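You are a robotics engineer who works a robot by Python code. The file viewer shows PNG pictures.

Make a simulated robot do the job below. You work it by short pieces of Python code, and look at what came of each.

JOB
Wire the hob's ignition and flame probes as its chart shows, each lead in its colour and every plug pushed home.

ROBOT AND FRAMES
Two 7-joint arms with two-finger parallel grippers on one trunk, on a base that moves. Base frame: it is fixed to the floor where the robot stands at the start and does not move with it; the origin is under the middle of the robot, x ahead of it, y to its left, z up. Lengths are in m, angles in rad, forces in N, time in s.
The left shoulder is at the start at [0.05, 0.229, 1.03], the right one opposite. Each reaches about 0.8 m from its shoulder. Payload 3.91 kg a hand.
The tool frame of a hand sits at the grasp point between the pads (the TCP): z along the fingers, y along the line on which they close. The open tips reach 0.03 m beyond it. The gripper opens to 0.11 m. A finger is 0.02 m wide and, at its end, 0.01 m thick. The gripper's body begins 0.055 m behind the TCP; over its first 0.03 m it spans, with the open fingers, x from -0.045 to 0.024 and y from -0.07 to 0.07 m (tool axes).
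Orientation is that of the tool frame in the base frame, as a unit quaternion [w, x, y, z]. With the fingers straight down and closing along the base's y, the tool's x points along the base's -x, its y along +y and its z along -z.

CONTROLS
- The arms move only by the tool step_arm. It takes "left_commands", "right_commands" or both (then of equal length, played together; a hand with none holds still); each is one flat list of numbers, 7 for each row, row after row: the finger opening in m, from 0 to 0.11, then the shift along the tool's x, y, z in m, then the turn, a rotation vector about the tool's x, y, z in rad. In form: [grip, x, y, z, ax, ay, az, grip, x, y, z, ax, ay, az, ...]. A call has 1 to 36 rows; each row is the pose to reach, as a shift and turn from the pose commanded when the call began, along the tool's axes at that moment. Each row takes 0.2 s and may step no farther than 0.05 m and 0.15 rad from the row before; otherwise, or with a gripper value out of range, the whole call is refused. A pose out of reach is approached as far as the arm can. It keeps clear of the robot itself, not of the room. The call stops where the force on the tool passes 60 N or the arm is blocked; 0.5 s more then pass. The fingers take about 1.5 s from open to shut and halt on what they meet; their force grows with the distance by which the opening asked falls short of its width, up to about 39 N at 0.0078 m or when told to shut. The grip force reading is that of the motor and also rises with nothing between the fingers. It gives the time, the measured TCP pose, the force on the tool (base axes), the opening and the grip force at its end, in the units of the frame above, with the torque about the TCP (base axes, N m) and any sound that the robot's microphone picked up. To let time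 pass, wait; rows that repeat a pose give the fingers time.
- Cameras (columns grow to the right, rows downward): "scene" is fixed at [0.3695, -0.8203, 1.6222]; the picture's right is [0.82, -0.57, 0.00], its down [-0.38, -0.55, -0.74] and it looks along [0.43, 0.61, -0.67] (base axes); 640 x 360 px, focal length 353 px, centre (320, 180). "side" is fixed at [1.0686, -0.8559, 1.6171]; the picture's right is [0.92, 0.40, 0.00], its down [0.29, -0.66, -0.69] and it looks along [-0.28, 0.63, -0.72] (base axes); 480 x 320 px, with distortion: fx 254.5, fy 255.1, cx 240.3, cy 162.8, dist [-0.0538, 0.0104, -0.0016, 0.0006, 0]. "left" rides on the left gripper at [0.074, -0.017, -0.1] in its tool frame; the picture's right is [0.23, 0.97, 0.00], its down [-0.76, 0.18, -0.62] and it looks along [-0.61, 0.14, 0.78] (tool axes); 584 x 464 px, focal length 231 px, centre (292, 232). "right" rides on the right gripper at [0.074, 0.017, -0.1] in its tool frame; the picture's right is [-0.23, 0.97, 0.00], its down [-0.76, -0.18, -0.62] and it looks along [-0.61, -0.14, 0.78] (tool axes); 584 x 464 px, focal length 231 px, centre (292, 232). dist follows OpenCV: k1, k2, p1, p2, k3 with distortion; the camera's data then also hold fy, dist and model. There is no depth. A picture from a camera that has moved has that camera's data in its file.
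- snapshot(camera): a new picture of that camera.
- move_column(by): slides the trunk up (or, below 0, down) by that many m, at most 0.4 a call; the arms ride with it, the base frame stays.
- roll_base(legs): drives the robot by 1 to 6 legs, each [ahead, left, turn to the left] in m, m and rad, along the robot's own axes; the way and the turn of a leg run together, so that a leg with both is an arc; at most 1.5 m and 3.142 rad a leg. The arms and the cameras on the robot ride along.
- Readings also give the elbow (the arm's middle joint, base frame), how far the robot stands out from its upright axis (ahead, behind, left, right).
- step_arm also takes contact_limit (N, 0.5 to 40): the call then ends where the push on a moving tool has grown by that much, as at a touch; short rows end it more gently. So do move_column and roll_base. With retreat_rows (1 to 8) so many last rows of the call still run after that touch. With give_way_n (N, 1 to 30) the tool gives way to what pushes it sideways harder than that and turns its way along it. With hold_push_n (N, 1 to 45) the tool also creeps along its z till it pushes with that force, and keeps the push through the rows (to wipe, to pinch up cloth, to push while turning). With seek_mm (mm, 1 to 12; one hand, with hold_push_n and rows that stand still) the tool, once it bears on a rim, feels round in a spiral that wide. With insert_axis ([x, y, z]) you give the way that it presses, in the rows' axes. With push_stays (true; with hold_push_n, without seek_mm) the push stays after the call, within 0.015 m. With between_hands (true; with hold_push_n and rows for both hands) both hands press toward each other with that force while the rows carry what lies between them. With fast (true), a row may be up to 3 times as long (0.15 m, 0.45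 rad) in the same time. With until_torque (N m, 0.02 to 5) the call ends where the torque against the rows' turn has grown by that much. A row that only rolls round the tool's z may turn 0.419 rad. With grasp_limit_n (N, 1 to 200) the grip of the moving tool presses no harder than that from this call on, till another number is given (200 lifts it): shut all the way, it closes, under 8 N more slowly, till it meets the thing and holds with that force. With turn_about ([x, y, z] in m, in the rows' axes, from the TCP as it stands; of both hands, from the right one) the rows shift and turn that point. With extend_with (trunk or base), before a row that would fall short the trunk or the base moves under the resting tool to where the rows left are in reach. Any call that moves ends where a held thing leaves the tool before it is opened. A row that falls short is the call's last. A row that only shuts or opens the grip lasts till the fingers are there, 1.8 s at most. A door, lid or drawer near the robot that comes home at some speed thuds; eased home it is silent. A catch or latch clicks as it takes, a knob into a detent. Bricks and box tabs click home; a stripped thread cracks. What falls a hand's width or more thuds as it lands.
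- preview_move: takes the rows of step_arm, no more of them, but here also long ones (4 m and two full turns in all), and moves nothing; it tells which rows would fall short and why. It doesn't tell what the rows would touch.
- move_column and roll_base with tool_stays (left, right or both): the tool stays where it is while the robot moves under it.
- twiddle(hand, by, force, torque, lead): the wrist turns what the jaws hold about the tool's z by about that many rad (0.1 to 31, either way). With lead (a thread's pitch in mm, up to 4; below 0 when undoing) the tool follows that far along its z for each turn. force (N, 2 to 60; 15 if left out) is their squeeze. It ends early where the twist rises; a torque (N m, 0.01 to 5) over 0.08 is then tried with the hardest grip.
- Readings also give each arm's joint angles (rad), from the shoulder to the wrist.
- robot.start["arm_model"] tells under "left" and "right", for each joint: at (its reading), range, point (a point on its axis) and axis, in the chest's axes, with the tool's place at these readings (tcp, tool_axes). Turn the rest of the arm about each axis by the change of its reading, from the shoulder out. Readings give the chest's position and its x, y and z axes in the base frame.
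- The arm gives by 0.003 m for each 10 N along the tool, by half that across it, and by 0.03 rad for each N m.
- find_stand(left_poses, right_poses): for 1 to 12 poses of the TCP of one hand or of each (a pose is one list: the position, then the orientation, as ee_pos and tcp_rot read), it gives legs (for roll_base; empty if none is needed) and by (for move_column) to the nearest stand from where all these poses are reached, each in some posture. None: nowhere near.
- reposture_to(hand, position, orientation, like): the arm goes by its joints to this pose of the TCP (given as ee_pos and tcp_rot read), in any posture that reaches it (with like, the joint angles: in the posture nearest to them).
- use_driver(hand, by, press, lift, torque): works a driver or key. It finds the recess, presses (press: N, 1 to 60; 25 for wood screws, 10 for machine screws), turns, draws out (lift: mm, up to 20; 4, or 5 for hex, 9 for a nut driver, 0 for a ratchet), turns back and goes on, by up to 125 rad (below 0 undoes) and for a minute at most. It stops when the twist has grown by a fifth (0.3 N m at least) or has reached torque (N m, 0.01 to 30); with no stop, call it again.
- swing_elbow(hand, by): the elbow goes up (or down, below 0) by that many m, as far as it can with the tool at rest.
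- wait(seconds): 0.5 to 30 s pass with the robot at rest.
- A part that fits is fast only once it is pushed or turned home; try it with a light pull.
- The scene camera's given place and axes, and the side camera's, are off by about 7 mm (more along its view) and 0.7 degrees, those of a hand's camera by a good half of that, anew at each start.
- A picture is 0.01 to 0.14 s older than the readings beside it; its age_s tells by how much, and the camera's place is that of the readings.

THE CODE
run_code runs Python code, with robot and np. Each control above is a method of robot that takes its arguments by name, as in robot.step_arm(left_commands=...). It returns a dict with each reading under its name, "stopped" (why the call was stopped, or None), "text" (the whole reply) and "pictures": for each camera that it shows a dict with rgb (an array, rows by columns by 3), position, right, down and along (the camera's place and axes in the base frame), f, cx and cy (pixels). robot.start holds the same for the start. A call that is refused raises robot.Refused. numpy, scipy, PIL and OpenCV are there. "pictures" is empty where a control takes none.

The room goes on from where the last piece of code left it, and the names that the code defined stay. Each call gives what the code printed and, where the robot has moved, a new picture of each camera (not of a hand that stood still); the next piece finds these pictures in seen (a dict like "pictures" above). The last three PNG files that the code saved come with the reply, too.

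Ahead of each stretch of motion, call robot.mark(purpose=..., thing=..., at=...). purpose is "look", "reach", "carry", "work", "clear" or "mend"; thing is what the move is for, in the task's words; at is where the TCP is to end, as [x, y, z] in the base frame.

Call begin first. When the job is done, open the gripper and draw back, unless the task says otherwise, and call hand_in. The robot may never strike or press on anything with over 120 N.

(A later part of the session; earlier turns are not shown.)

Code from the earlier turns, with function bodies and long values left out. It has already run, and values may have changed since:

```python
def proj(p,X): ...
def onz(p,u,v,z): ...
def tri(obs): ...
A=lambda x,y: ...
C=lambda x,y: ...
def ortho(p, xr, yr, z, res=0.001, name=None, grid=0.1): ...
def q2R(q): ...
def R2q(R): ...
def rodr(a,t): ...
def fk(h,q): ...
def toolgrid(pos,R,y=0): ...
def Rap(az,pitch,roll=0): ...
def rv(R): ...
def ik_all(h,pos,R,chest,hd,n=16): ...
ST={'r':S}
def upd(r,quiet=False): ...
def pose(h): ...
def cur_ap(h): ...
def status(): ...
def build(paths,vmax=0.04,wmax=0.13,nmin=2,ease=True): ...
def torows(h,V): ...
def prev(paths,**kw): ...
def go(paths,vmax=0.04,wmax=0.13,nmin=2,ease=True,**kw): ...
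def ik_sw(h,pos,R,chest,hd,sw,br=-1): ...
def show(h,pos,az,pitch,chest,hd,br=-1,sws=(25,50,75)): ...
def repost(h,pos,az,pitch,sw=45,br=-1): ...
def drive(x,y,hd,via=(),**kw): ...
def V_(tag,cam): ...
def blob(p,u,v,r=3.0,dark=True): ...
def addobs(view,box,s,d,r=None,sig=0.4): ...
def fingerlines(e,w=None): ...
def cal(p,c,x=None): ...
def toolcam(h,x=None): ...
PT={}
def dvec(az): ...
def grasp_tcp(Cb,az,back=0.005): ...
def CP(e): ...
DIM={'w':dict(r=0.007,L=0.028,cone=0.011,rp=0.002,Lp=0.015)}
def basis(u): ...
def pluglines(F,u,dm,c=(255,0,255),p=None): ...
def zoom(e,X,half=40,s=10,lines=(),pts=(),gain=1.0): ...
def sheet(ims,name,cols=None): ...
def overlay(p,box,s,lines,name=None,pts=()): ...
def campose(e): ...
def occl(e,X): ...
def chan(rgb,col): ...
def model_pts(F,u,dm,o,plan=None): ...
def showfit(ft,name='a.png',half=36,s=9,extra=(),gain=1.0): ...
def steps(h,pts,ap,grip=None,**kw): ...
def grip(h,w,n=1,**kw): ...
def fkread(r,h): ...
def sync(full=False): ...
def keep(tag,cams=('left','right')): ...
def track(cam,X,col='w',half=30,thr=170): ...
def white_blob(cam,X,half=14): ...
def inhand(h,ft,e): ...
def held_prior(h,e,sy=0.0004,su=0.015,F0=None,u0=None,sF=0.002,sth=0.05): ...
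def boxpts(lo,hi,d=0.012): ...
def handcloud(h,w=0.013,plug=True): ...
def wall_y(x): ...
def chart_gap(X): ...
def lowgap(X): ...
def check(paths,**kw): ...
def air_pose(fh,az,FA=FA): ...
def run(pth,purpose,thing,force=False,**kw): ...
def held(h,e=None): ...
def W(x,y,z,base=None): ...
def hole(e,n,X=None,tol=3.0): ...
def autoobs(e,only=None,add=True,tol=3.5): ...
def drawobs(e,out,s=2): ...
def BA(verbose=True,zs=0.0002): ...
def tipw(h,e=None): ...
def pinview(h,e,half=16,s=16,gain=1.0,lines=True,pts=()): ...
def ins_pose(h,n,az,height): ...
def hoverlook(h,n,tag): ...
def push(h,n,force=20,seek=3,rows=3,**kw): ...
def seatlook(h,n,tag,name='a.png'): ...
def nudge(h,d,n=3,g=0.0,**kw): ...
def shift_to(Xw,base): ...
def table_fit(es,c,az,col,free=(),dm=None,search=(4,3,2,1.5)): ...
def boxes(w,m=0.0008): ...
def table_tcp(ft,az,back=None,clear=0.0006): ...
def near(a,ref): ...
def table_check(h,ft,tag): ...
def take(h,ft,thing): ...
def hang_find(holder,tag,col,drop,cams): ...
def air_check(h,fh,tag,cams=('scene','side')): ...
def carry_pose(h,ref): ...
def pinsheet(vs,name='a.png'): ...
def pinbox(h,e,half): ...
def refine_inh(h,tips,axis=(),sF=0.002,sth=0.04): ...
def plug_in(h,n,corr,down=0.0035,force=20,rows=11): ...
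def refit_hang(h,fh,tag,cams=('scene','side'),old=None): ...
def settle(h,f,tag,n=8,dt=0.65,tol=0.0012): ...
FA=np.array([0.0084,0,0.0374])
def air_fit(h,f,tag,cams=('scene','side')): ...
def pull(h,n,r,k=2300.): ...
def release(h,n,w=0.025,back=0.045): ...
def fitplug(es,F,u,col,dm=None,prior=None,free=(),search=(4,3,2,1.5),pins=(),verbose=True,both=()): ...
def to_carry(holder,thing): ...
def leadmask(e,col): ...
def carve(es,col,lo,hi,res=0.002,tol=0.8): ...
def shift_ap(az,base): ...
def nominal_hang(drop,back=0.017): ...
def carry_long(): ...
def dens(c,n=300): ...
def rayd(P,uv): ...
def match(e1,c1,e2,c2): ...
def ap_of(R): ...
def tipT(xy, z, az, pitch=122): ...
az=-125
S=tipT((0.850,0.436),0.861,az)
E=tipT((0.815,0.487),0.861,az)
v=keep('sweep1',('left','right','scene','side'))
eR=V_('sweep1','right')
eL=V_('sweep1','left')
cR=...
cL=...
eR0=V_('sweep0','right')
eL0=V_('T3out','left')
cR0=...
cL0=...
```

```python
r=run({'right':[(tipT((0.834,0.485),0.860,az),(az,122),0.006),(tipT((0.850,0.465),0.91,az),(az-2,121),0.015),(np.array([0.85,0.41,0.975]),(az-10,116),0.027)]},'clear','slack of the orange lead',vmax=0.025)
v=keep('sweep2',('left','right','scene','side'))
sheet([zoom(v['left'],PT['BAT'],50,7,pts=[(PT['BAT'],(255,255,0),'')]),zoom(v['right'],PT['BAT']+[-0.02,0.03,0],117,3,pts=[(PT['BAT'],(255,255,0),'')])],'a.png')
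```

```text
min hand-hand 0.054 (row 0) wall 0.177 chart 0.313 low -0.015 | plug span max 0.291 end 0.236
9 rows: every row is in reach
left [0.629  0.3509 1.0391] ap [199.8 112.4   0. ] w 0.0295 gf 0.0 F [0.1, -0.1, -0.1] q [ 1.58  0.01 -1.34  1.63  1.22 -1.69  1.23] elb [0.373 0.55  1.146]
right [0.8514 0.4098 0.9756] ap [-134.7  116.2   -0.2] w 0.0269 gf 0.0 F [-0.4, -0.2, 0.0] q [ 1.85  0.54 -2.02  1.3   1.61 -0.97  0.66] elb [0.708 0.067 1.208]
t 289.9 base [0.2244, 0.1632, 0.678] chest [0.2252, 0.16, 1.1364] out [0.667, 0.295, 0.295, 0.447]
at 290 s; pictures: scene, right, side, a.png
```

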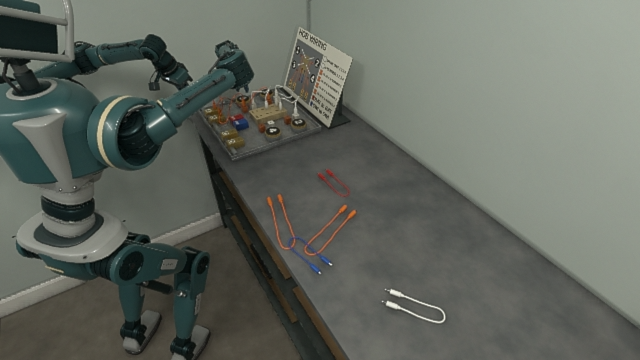

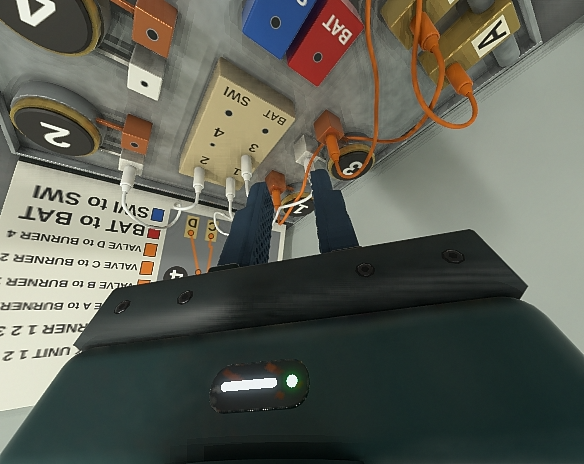

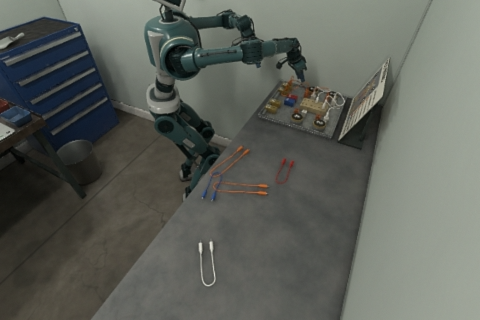

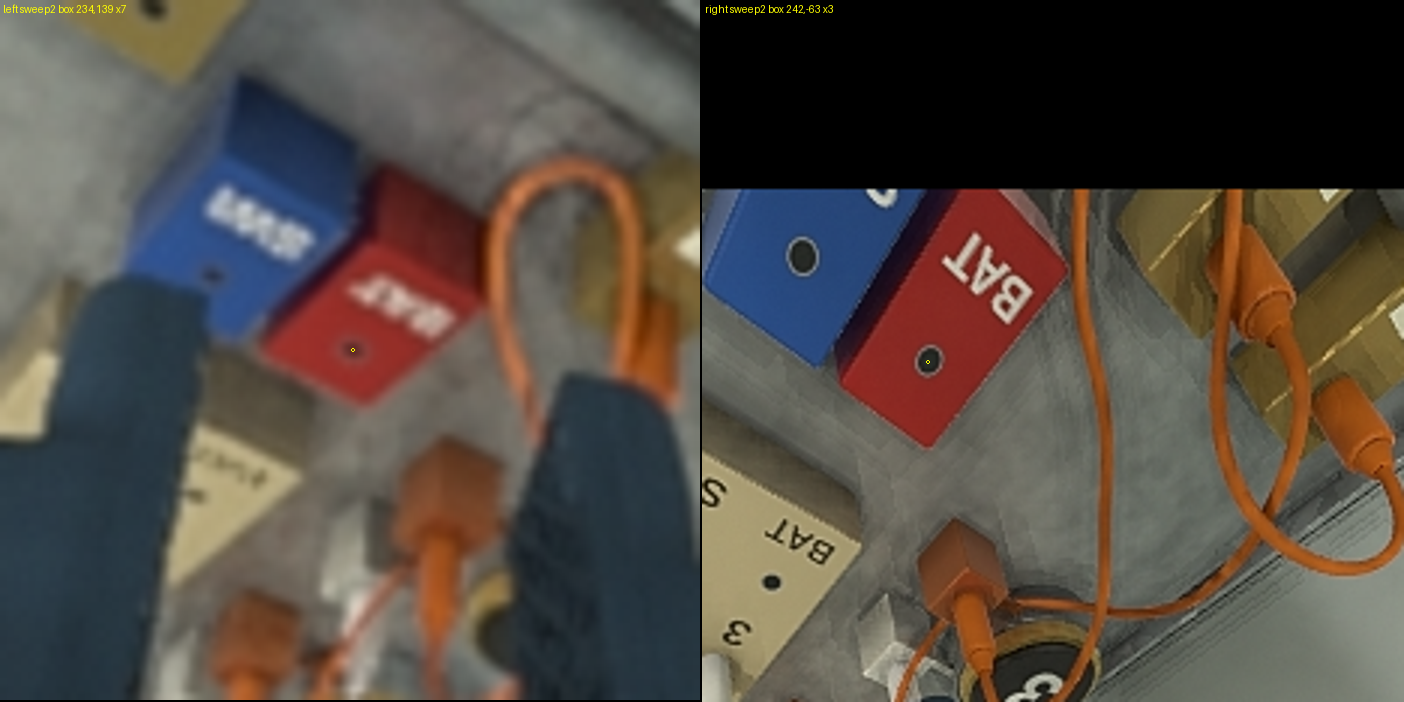

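```python
B=(0.36,0.10,20)
azr=-269
pre=grasp_tcp([*PT['rb'][:2],0.786],azr)+[0,0,0.17]-0.04*dvec(azr)
pr=shift_to(pre,B); ar=shift_ap(azr,B); print(pr,ar)
hd=np.degrees(ST['r']['robot x, y, heading'][2])
pl=W(0.413,-0.104,1.0)
p0=pose('right')[0]; l0=pose('left')[0]
pth={'right':[((p0+pr)/2+[0.01,0,0.03],(-190,80),0.027),(pr,(ar,35),0.027)],
     'left':[((l0+pl)/2,(196,117),0.031),(pl,(153+hd,123),0.033)]}
check(pth); prev(pth)
show('left',pl,153+hd,123,ST['r']['chest position'],hd)
```

```text
[0.8245 0.1516 0.9754] -250.15346149013018
min hand-hand 0.068 (row 3) wall 0.234 chart 0.303 low 0.119 | plug span max 0.279 end 0.279
21 rows: every row is in reach
left [0.6113 0.3413 1.    ] 191.84653850986982 123 L=0.393 sw 25 err 0.003 [ 0.8  -0.22 -0.85  1.88  0.25 -2.01  0.61] [0.35 0.44 0.94]
left [0.6113 0.3413 1.    ] 191.84653850986982 123 L=0.393 sw 50 err 0.000 [ 1.08 -0.04 -1.07  1.88  0.61 -1.88  0.94] [0.35 0.52 1.  ]
left [0.6113 0.3413 1.    ] 191.84653850986982 123 L=0.393 sw 75 err 0.000 [ 1.4   0.09 -1.35  1.88  0.92 -1.63  1.2 ] [0.36 0.57 1.09]
at 290 s; pictures: scene, side
```

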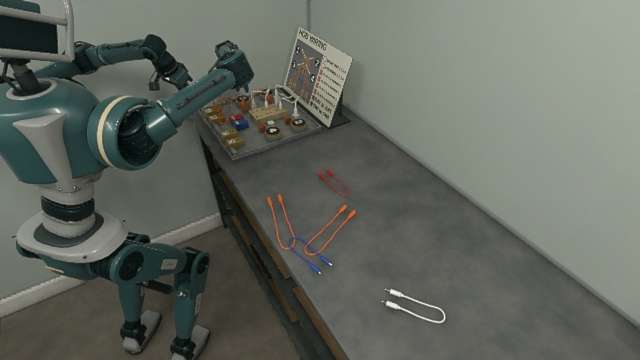

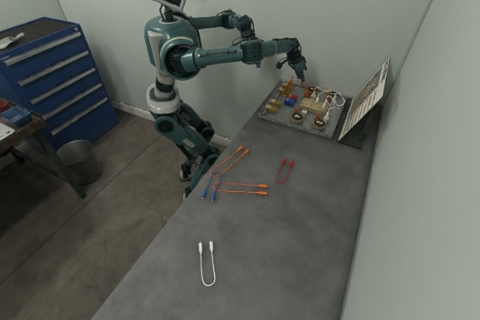

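```python
r=run(pth,'reach','red lead')
if r is not None and not r['stopped']:
    robot.mark(purpose='reach',thing='red lead',at=list(map(float,pre)))
    r=drive(*B); print(r['stopped']); sync(); status()
    v=keep('rpre',('left','right','scene','side'))
    ft=table_fit([v['right']],PT['rb'],91,'r',search=(6,4,3,2,1.5)); ims=showfit(ft,None,40,8)
    sheet(ims+[zoom(v['left'],PT['rb'],40,8,pluglines(ft['F'],ft['u'],ft['dm'],p=CP(v['left'])))],'a.png')
```

```text
min hand-hand 0.068 (row 3) wall 0.234 chart 0.303 low 0.119 | plug span max 0.279 end 0.279
21 rows: every row is in reach
left [0.6116 0.3416 0.999 ] ap [191.6 122.8  -0. ] w 0.0329 gf 0.1 F [0.5, -0.1, 0.5] q [ 1.51  0.1  -1.43  1.88  1.   -1.55  1.26] elb [0.354 0.576 1.116]
right [0.8232 0.1505 0.9764] ap [-250.3   35.2    0.3] w 0.0269 gf 0.1 F [-0.5, -0.3, 0.1] q [ 1.82  1.42 -2.    1.51  2.6  -1.13  1.66] elb [ 0.65  -0.183  1.139]
t 294.7 base [0.2244, 0.1632, 0.678] chest [0.2268, 0.1611, 1.1314] out [0.504, 0.295, 0.299, 0.593]
drove [[0.087, -0.122, -0.329]] -> [0.3592, 0.0996, 0.344] in 2.0 s
None
left [0.784  0.1443 0.9997] ap [172.7 122.9  -0. ] w 0.0329 gf 0.3 F [-0.4, 0.0, 0.1] q [ 1.51  0.1  -1.43  1.88  1.   -1.55  1.26] elb [0.617 0.446 1.114]
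right [ 0.9241 -0.1053  0.9751] ap [-269.    35.2    0.3] w 0.0269 gf 0.0 F [-0.7, -0.1, 0.0] q [ 1.82  1.42 -2.    1.51  2.6  -1.13  1.66] elb [ 0.649 -0.366  1.14 ]
t 296.7 base [0.3592, 0.0996, 0.344] chest [0.3607, 0.0984, 1.132] out [0.504, 0.295, 0.299, 0.593]
fit F [ 0.9243 -0.0284  0.7864] u [-0.0057  1.      0.001 ] n [30] rms 0.27 sd mm [0.25 0.29 0.4 ] deg [0.7 0.6] {}
az 90.32387307636104
at 297 s; pictures: scene, right, left, side, a.png
```

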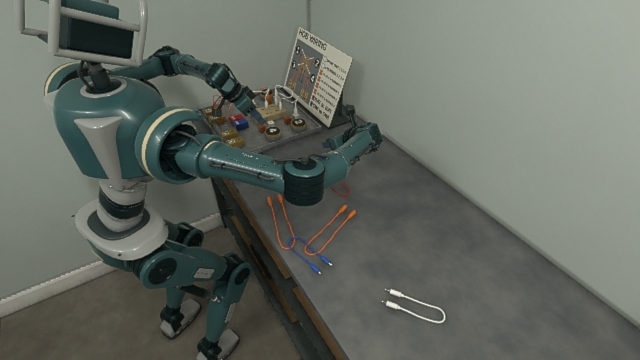

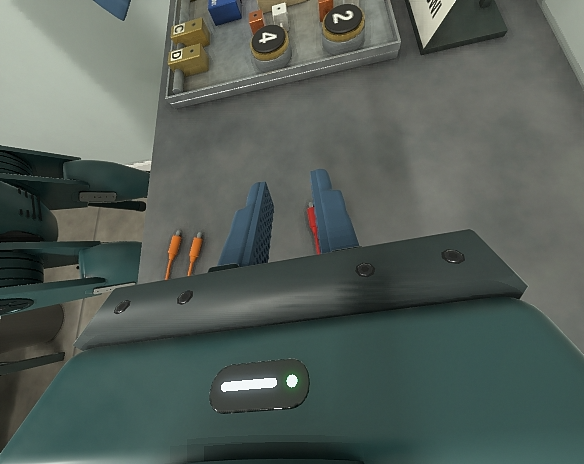

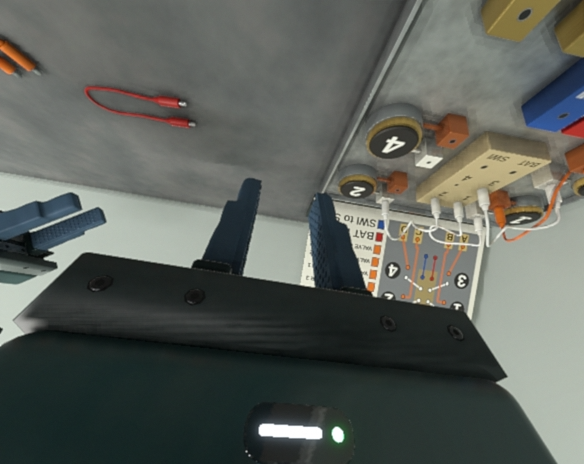

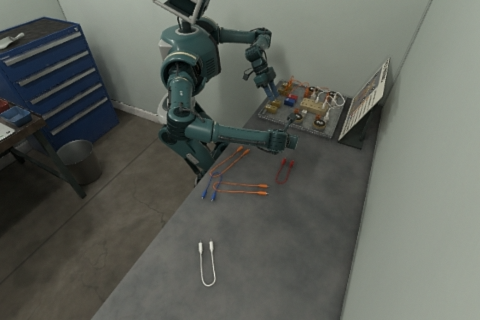

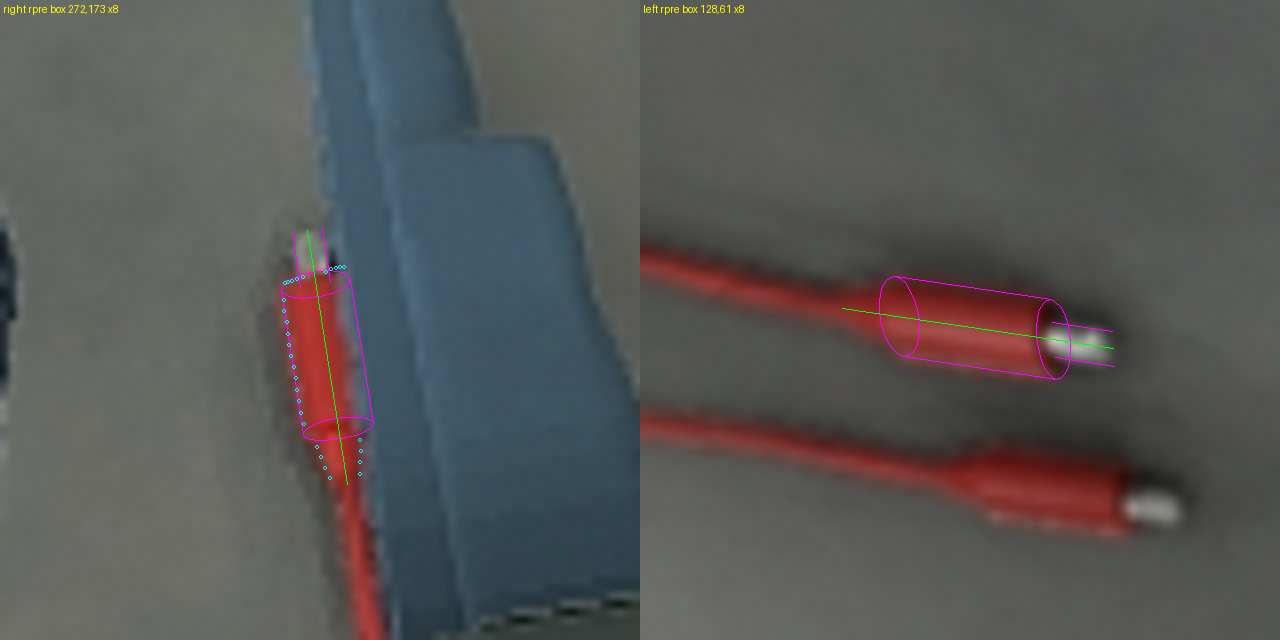

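```python
ft=table_fit([v['right'],v['left']],PT['rb'],91,'r',search=(4,3,2,1.5))
azr=near(ft['az'],-269); tgt=table_tcp(ft,azr,back=0.0185,clear=0.0012); print(tgt,azr)
r=run({'right':[(tgt+[0,0,0.04]-0.004*dvec(azr),(azr,35),0.027),(tgt,(azr,35),0.027)]},'reach','red lead, first plug',vmax=0.03)
v,f2=table_check('right',ft,'rdown')
```

```text
fit F [ 0.9247 -0.0276  0.7864] u [ 0.0106  0.9999 -0.0085] n [30, 42] rms 0.28 sd mm [0.19 0.2  0.21] deg [0.5 0.6] {}
az 89.38980399552506
[ 0.9243 -0.0628  0.8069] -270.6101960044749
min hand-hand 0.202 (row 2) wall 0.471 chart 0.440 low 0.000 | plug span max 0.320 end 0.320
8 rows: every row is in reach
left [0.7839 0.1444 0.9999] ap [172.6 122.9  -0. ] w 0.0329 gf 0.1 F [-0.5, 0.6, 0.3] q [ 1.51  0.1  -1.43  1.88  1.   -1.55  1.26] elb [0.617 0.446 1.114]
right [ 0.9251 -0.0621  0.8065] ap [-270.5   34.6    0. ] w 0.0269 gf 0.1 F [0.1, 0.1, 0.0] q [ 1.14  1.2  -1.7   1.34  2.74 -0.87  1.31] elb [ 0.696 -0.324  1.074]
t 298.7 base [0.3595, 0.0994, 0.344] chest [0.3608, 0.0985, 1.1325] out [0.517, 0.295, 0.299, 0.568]
fit F [ 0.9239 -0.0278  0.7859] u [-0.014   0.9999  0.0043] n [42] rms 0.19 sd mm [0.13 0.44 0.73] deg [0.3 0.6] {}
az 90.80001695157227
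right in hand F [ 2.3298 -0.8275 40.7124] u [ 0.5729 -0.0235  0.8193] theta 35.0 tip [ 8.3451 -1.0739 49.315 ]
s 34.7 t -21.4 corner z 0.7819069246557543
at 299 s; pictures: scene, right, side, a.png
```

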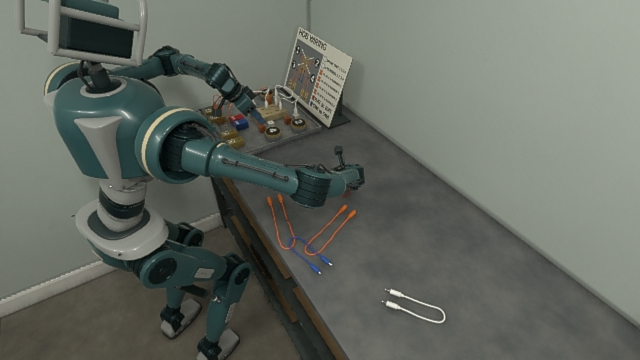

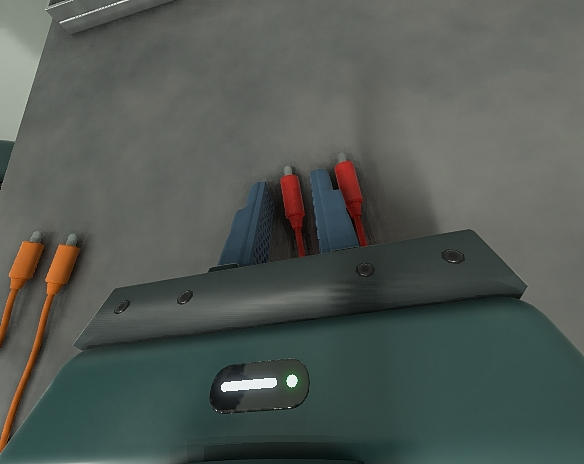

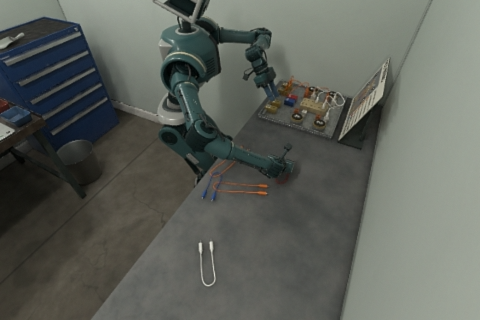

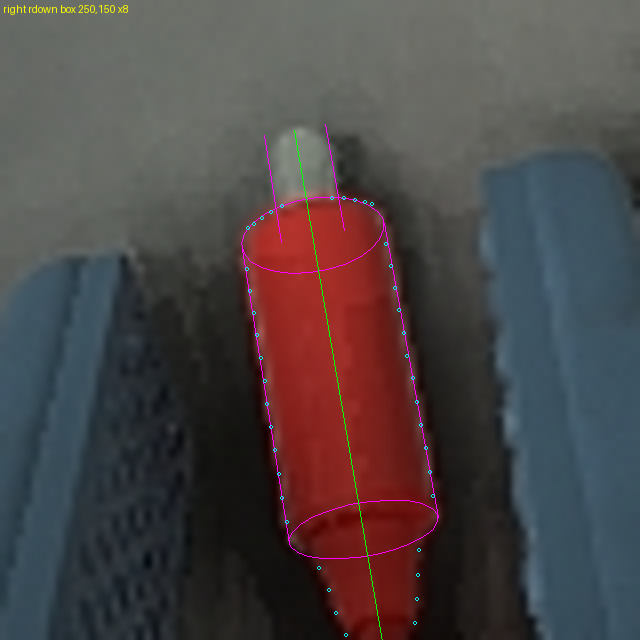

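```python
take('right',f2,'red lead, first plug')
p0=pose('right')[0]; H=W(0.53,-0.19,1.18); print(H)
r=run({'right':[(p0+[0,0.002,0.06],(azr,36),0),(p0+0.35*(H-p0)*[1,1,0]+[0,0,0.22],(azr+7,41),0),(H,(-255,45),0)]},'carry','red lead, lifted so that its other plug hangs',vmax=0.03)
upd(robot.wait(seconds=3)); sync()
v,fh=hang_find('right','rhang','r',0.247,('left','scene','side'))
```

```text
grip 0.0109 38.6 [0.1, 0.5, -0.4] INH (array([0.0023, 0.    , 0.0407]), array([0.573 , 0.    , 0.8195]))
[0.9226 0.0993 1.18  ]
min hand-hand 0.123 (row 11) wall 0.471 chart 0.440 low 0.010 | plug span max 0.313 end 0.206
16 rows: every row is in reach
left [0.7838 0.1445 0.9999] ap [172.6 122.9  -0. ] w 0.0329 gf 0.0 F [-0.8, -0.2, -0.2] q [ 1.51  0.1  -1.42  1.88  1.   -1.55  1.26] elb [0.62  0.448 1.114]
right [0.9203 0.0986 1.1803] ap [-255.4   45.2   -0.5] w 0.0109 gf 38.5 F [0.4, 0.9, -0.1] q [ 1.86  0.82 -1.43  1.31  2.29 -1.46  2.28] elb [ 0.762 -0.231  1.199]
t 303.0 base [0.3595, 0.0994, 0.344] chest [0.362, 0.0987, 1.1292] out [0.58, 0.295, 0.299, 0.506]
coarse [0.9331 0.0504 0.9338] rel [0.    0.    0.001] 92.72623586654663
fit F [0.9358 0.0528 0.9228] u [ 0.0471  0.0642 -0.9968] n [22, 0, 42] rms 0.27 sd mm [0.7  0.33 0.27] deg [1.2 2.6] {}
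at 306 s; pictures: scene, right, side, a.png
```

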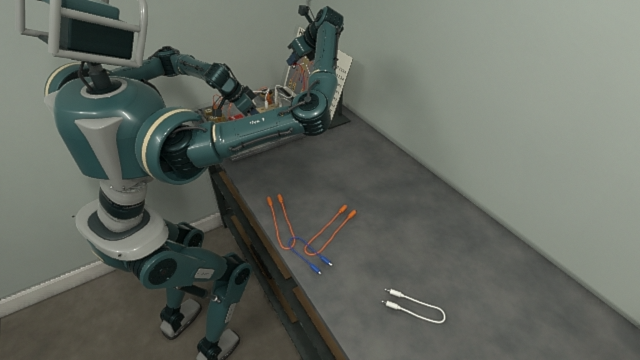

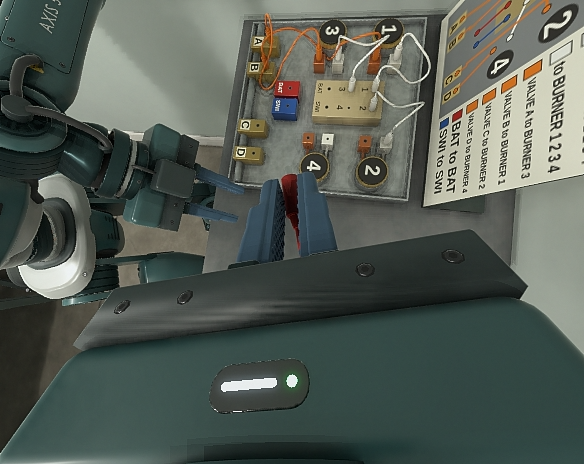

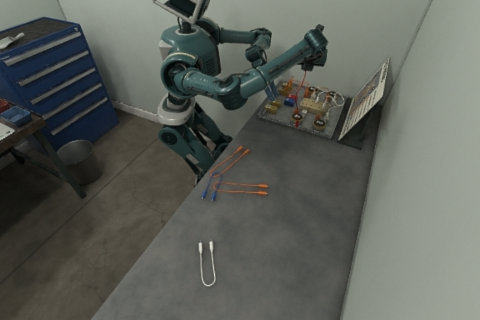

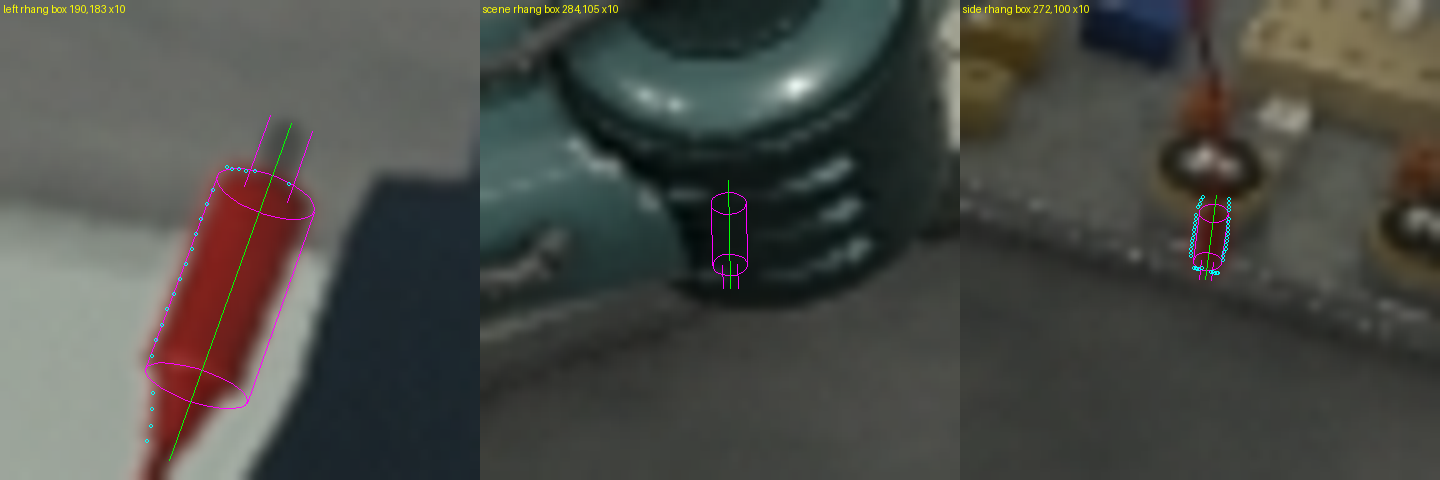

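```python
v,fh=settle('left',fh,'rhang2',n=6)
azl=168
tg,pt=air_pose(fh,azl,FA); print(tg,pt)
show('left',tg,azl,pt,ST['r']['chest position'],19.7)
print(pose('left')[0])
```

```text
306.8 [0.9358 0.0528 0.9229] [ 0.0628  0.0616 -0.9961] step 0.1
[0.9198 0.0562 0.9576] 127.79555303675124
left [0.9198 0.0562 0.9576] 168 127.79555303675124 L=0.536 sw 25 err 0.009 [ 1.03 -0.4  -0.96  1.16  0.32 -1.44  0.58] [0.6  0.26 0.99]
left [0.9198 0.0562 0.9576] 168 127.79555303675124 L=0.536 sw 50 err 0.000 [ 1.16 -0.35 -1.12  1.13  0.51 -1.39  0.7 ] [0.62 0.3  1.02]
left [0.9198 0.0562 0.9576] 168 127.79555303675124 L=0.536 sw 75 err 0.000 [ 1.39 -0.28 -1.42  1.13  0.83 -1.24  0.89] [0.64 0.33 1.08]
[0.7846 0.1443 0.9995]
at 307 s; pictures: scene, side, a.png
```

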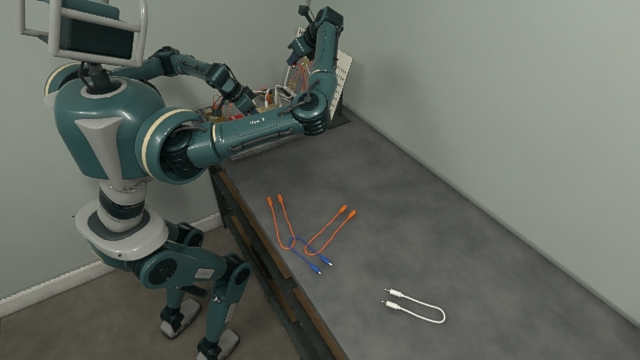

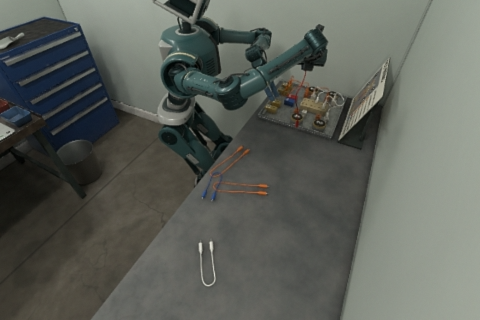

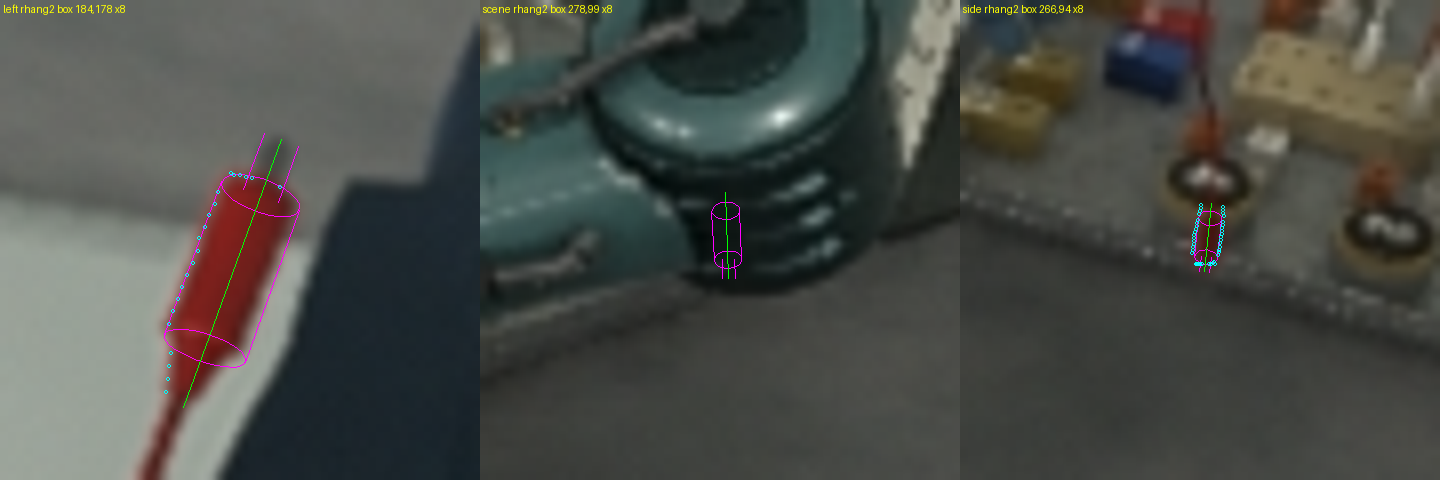

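```python
azl=170; tg,pt=air_pose(fh,azl,FA)
eh=v['left']
r=run({'left':[(tg+0.055*dvec(azl)+[0,0,0.004],(azl,pt),0.033),(tg,(azl,pt),0.033)]},'reach','red lead, hanging plug',vmax=0.03)
v=keep('rair',('left','right','scene','side'))
g=fitplug([v['left'],eh,v['side']],fh['F'],fh['u'],'r',search=(6,4,3,2),prior=lambda F,u:u[:2]/0.15)
inhand('left',g,v['left']); print('moved',(g['F']-fh['F'])*1000)
g1=fitplug([v['left']],g['F'],g['u'],'r',search=(3,2),prior=lambda F,u:(u-g['u'])/0.03); inhand('left',g1,v['left'])
showfit(g,'a.png',42,6)
```

```text
min hand-hand 0.050 (row 7) wall 0.478 chart 0.447 low 0.147 | plug span max 0.206 end 0.206
8 rows: every row is in reach
left [0.9185 0.0548 0.9569] ap [169.8 127.9  -0.2] w 0.0329 gf 0.0 F [0.1, 0.7, 0.3] q [ 1.45 -0.29 -1.5   1.12  0.88 -1.21  0.97] elb [0.64  0.326 1.097]
right [0.9206 0.0981 1.1799] ap [-255.4   45.    -0.5] w 0.0109 gf 39.0 F [0.6, -0.3, 0.1] q [ 1.86  0.83 -1.43  1.32  2.29 -1.46  2.28] elb [ 0.759 -0.23   1.194]
t 308.7 base [0.3596, 0.0994, 0.344] chest [0.3608, 0.0982, 1.1303] out [0.58, 0.295, 0.295, 0.507]
fit F [0.9398 0.0518 0.9201] u [ 0.079   0.074  -0.9941] n [42, 22, 19] rms 0.55 sd mm [0.7  0.16 0.27] deg [0.5 1.8] {}
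left in hand F [ 5.7449 -0.0005 42.2877] u [0.5616 0.0818 0.8234] theta 34.3 tip [11.6416  0.8583 50.9329]
moved [ 4.0236 -1.0955 -2.758 ]
fit F [0.9478 0.0513 0.9159] u [ 0.0732  0.0846 -0.9937] n [41] rms 0.32 sd mm [1.41 0.16 0.69] deg [0.4 1.6] {}
left in hand F [ 2.0837  0.9687 50.565 ] u [0.5673 0.0912 0.8184] theta 34.7 tip [ 8.0404  1.9263 59.1587]
at 309 s; pictures: scene, left, side, a.png
```

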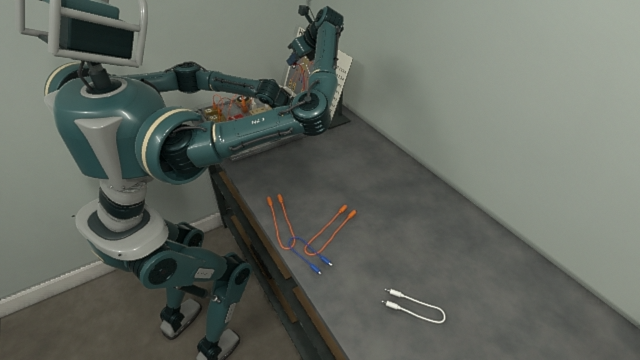

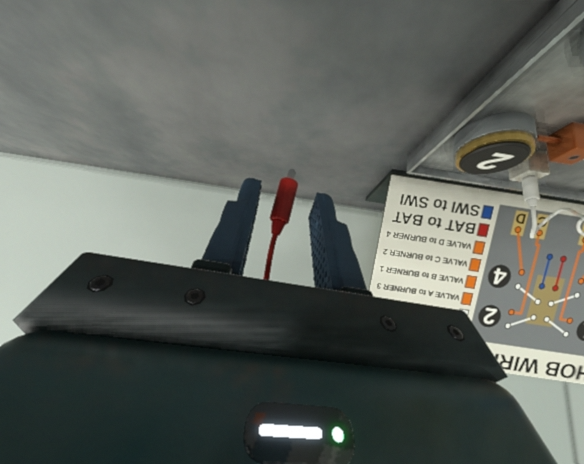

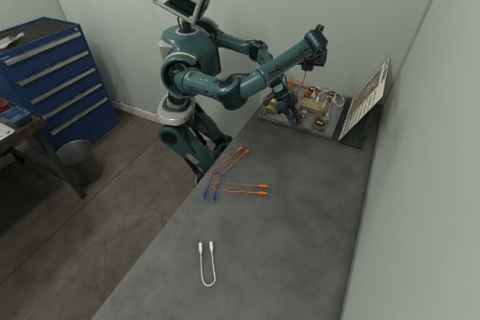

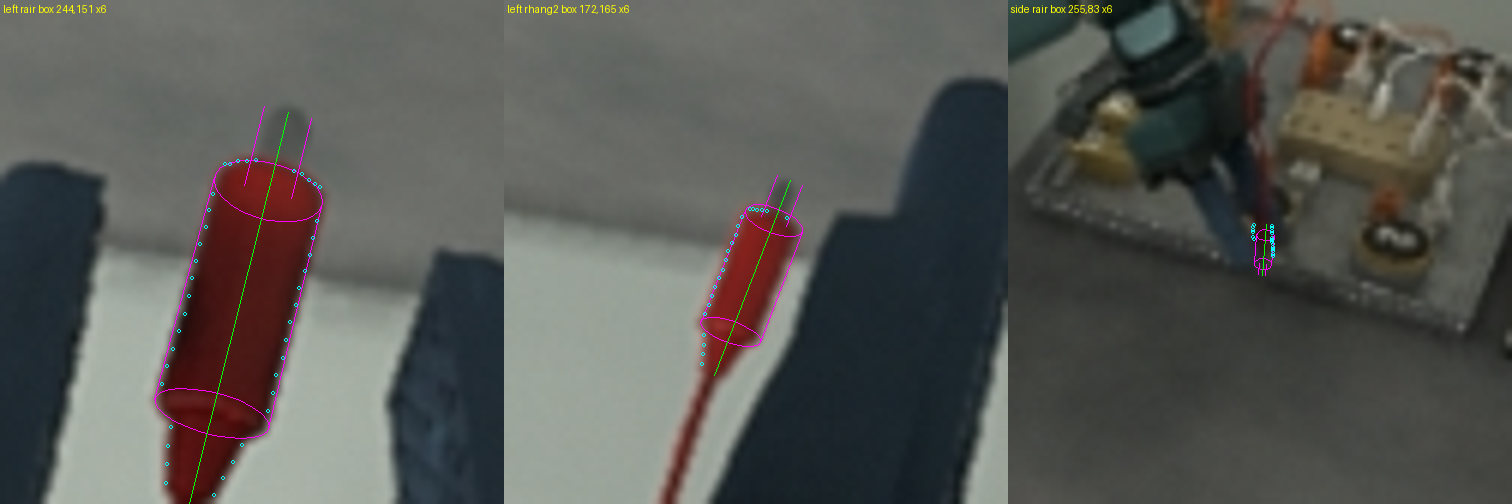

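```python
es=V_('rhang','side')
g=fitplug([v['left'],eh,es],fh['F'],fh['u'],'r',free=('r','c0','c1'),search=(6,4,3,2),prior=lambda F,u:u[:2]/0.15); inhand('left',g,v['left'])
g2=fitplug([v['left'],eh],fh['F'],fh['u'],'r',free=('r','c0','c1'),search=(6,4,3,2),prior=lambda F,u:u[:2]/0.15); inhand('left',g2,v['left'])
T=g['F']+0.0105*g['u']
sheet([zoom(v['left'],T,14,20,pts=[(T,(255,255,0),'')],gain=1.5),zoom(eh,T,14,20,pts=[(T,(255,255,0),'')],gain=1.5),zoom(es,T-0.02*g['u'],14,20,pluglines(g['F'],g['u'],g['dm'],p=CP(es)),gain=2),zoom(v['side'],T-0.02*g['u'],14,20,gain=2)],'a.png',2)
```

```text
fit F [0.9349 0.0525 0.9218] u [-0.0527  0.108  -0.9928] n [42, 23, 42] rms 0.37 sd mm [0.61 0.11 0.22] deg [0.4 1.9] {'r': np.float64(0.00561), 'c0': np.float64(0.00431), 'c1': np.float64(0.0015)}
left in hand F [ 8.5849 -0.0937 37.9153] u [0.6676 0.0919 0.7388] theta 42.1 tip [15.5952  0.8716 45.6725]
fit F [0.9358 0.0524 0.9215] u [-0.0256  0.104  -0.9942] n [42, 22] rms 0.25 sd mm [0.93 0.15 0.35] deg [0.5 2.5] {'r': np.float64(0.00562), 'c0': np.float64(0.00424), 'c1': np.float64(0.00152)}
left in hand F [ 8.1085 -0.0467 38.6858] u [0.647  0.0928 0.7569] theta 40.5 tip [14.9015  0.9278 46.6328]
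at 309 s; pictures: a.png
```

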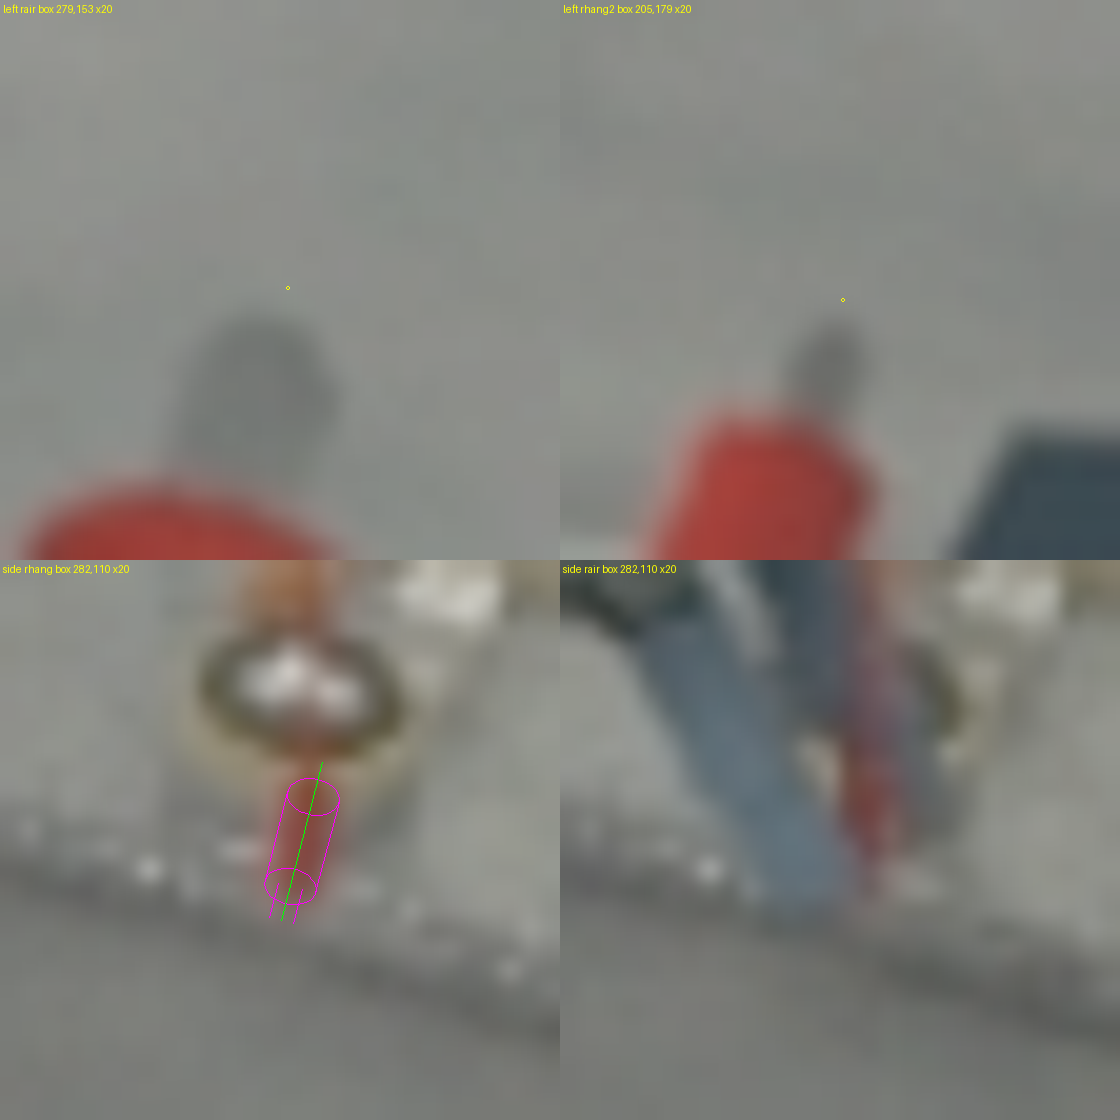

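```python
gg=dict(g2); u=np.array([0.02,0.09,-1.0]); gg['u']=u/np.linalg.norm(u); gg['F']=np.array([0.936,0.0524,0.9217]); gg['dm']=DIM['r']
take('left',gg,'red lead, hanging plug')
pl,pr=pose('left')[0],pose('right')[0]; al,ar=cur_ap('left'),cur_ap('right')
CL=np.array([0.85,0.425,0.99]); CR=np.array([0.905,0.26,1.02])
pth={'left':[(pl+0.22*(CL-pl)+[0,0,0.002],(179,127),0),(pl+0.58*(CL-pl),(191,126),0),(CL,(200,126),0)],
     'right':[(pr+[0.005,-0.012,-0.03],(-255+0.31*143,68),0),(pr+[0.003,0.04,-0.10],(-255+0.7*143,105),0),(CR,(-112,125),0)]}
o=check(pth); print(np.round(o[:,[0,4]].T,3)); prev(pth)
vg=keep('rgrip',('left','right','side'))
```

```text
grip 0.0109 38.9 [0.1, 0.2, 0.0] INH (array([0.0078, 0.    , 0.0387]), array([0.6129, 0.    , 0.7902]))
min hand-hand 0.036 (row 7) wall 0.205 chart 0.272 low 0.098 | plug span max 0.203 end 0.162
[[0.052 0.048 0.048 0.045 0.045 0.045 0.041 0.036 0.038 0.044 0.048 0.051 0.045 0.039 0.039 0.047 0.059 0.062 0.063 0.064 0.065 0.067 0.075 0.081
  0.085]
 [0.203 0.198 0.192 0.187 0.182 0.179 0.176 0.175 0.174 0.172 0.171 0.169 0.168 0.166 0.165 0.164 0.164 0.165 0.166 0.165 0.164 0.163 0.162 0.162
  0.162]]
25 rows: every row is in reach
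at 309 s; pictures: scene, left, side
```

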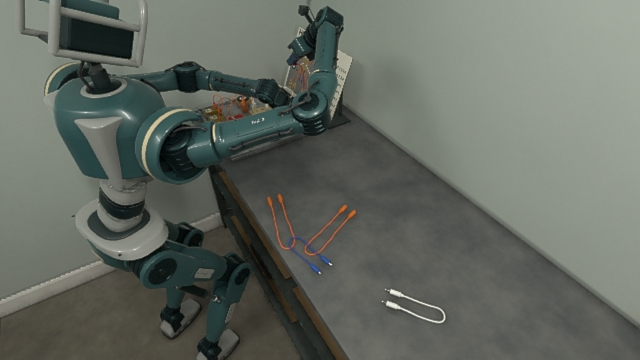

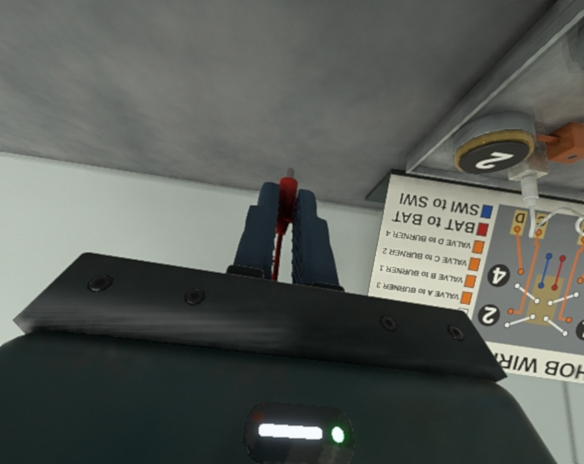

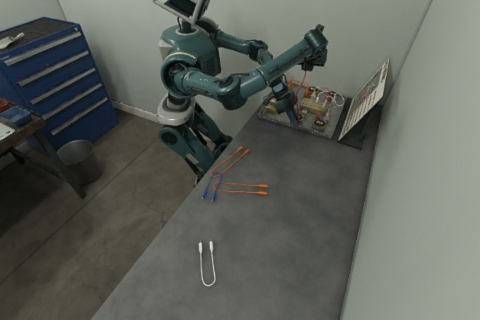

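```python
pth['right'][0]=(pr+[0.014,-0.02,-0.025],(-255+0.31*143,68),0); pth['right'][1]=(pr+[0.012,0.03,-0.095],(-255+0.7*143,105),0)
r=run(pth,'carry','red lead to the BAT sockets')
v=keep('rboard',('left','right','scene','side'))
pinsheet([v])
```

```text
min hand-hand 0.047 (row 7) wall 0.205 chart 0.272 low 0.098 | plug span max 0.203 end 0.162
25 rows: every row is in reach
left [0.8508 0.4245 0.9888] ap [199.9 125.8   0.1] w 0.0107 gf 38.8 F [-0.2, -0.1, 0.3] q [ 1.48  0.65 -1.41  1.76  0.96 -1.4   1.13] elb [0.513 0.582 1.11 ]
right [0.9045 0.2606 1.02  ] ap [-111.7  125.2   -0.2] w 0.0109 gf 38.6 F [0.0, 0.3, -0.7] q [ 1.65  0.51 -1.55  1.56  1.51 -1.04  0.24] elb [ 0.797 -0.134  1.154]
t 315.0 base [0.3595, 0.0994, 0.344] chest [0.3615, 0.0979, 1.1298] out [0.6, 0.295, 0.464, 0.424]
at 315 s; pictures: scene, right, left, side, a.png
```

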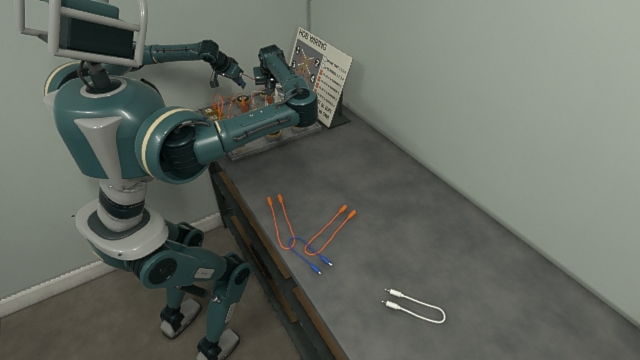

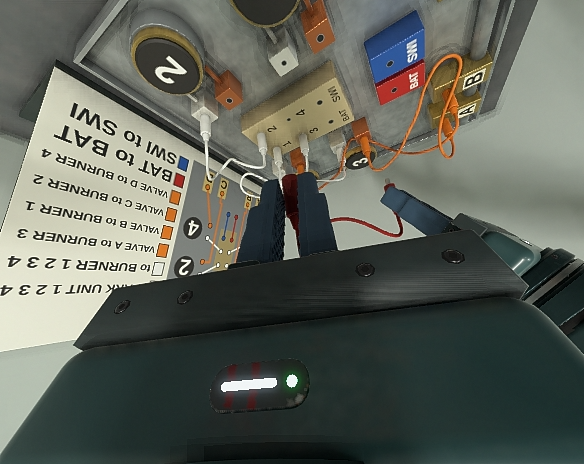

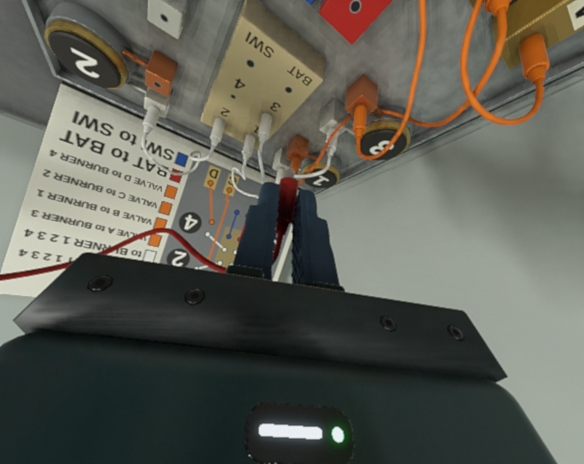

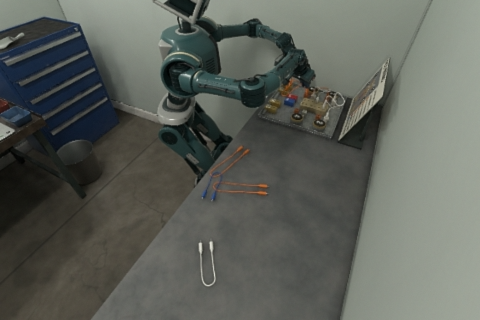

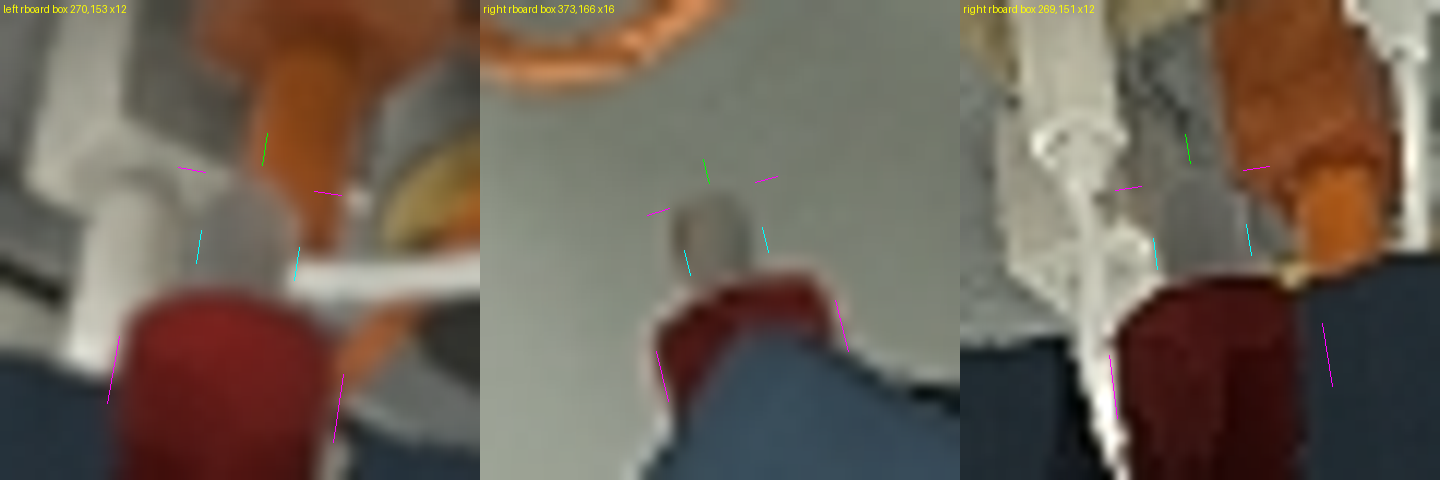

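```python
refine_inh('left',[(v['left'],(291.0,167.3)),(v['right'],(387.1,177.9))],[(v['right'],(389.3,185.1))])
pL,aL=ins_pose('left','BAT',200,0.006); print(pL,aL)
l0=pose('left')[0]; r0=pose('right')[0]; RW=np.array([0.888,0.278,0.955])
pth={'left':[(pL+[0.004,-0.002,0.04],aL,0),(pL,aL,0)],'right':[(r0+0.7*(RW-r0),(-112,125),0),(RW,(-112,125),0)]}
r=run(pth,'carry','red plug to the battery socket BAT',vmax=0.025)
v=hoverlook('left','BAT','BAThover')
```

```text
left shift mm [ 0.34 -0.35  0.41] deg -0.5 tip [14.5 -0.4 47.5] res [ 0.8  0.2  0.2 -0.2 -0.4]
[0.8143 0.4365 0.8769] (200, np.float64(127.3053176032547))
min hand-hand 0.085 (row 0) wall 0.196 chart 0.283 low 0.003 | plug span max 0.178 end 0.178
7 rows: every row is in reach
left [0.8137 0.4365 0.8774] ap [200.4 127.    0. ] w 0.0107 gf 39.2 F [-0.1, -0.4, 0.5] q [ 1.25  0.75 -1.52  1.87  0.69 -1.24  1.26] elb [0.482 0.592 1.057]
right [0.8868 0.278  0.9557] ap [-112.1  125.    -0.3] w 0.0109 gf 38.9 F [0.2, -0.1, -0.2] q [ 1.54  0.47 -1.61  1.59  1.35 -0.94  0.35] elb [ 0.795 -0.119  1.123]
t 316.8 base [0.3596, 0.0994, 0.344] chest [0.3615, 0.0983, 1.1333] out [0.589, 0.295, 0.486, 0.411]
left BAThover {'E4': ([0.1, -0.4], 56), 'T4': ([0.3, -0.4], 48), 'S4': ([-0.2, -0.2], 26), 'SS': ([0.2, -0.4], 52), 'BAT': ([0.3, -0.3], 76), 'SWI': ([0.2, -0.3], 83)}
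   left tip minus hole (mm) [-0.64  0.67  6.25]
right BAThover {'E4': ([-0.2, -0.1], 117), 'T2': ([-0.1, 0.1], 89), 'T4': ([-0.3, -0.2], 78), 'S4': ([-0.2, 0.0], 93), 'SB': ([-0.3, 0.0], 66), 'SS': ([-0.1, 0.0], 82), 'BAT': ([-0.2, 0.1], 78), 'SWI': ([-0.4, 0.0], 100), 'C': ([-0.2, -0.1], 81)}
   right tip minus hole (mm) [-0.14  0.27  6.25]
  model: tip minus hole [-0.34  0.37  6.25] axis [-0.0046 -0.0018 -1.    ]
at 317 s; pictures: scene, right, left, side, a.png
```

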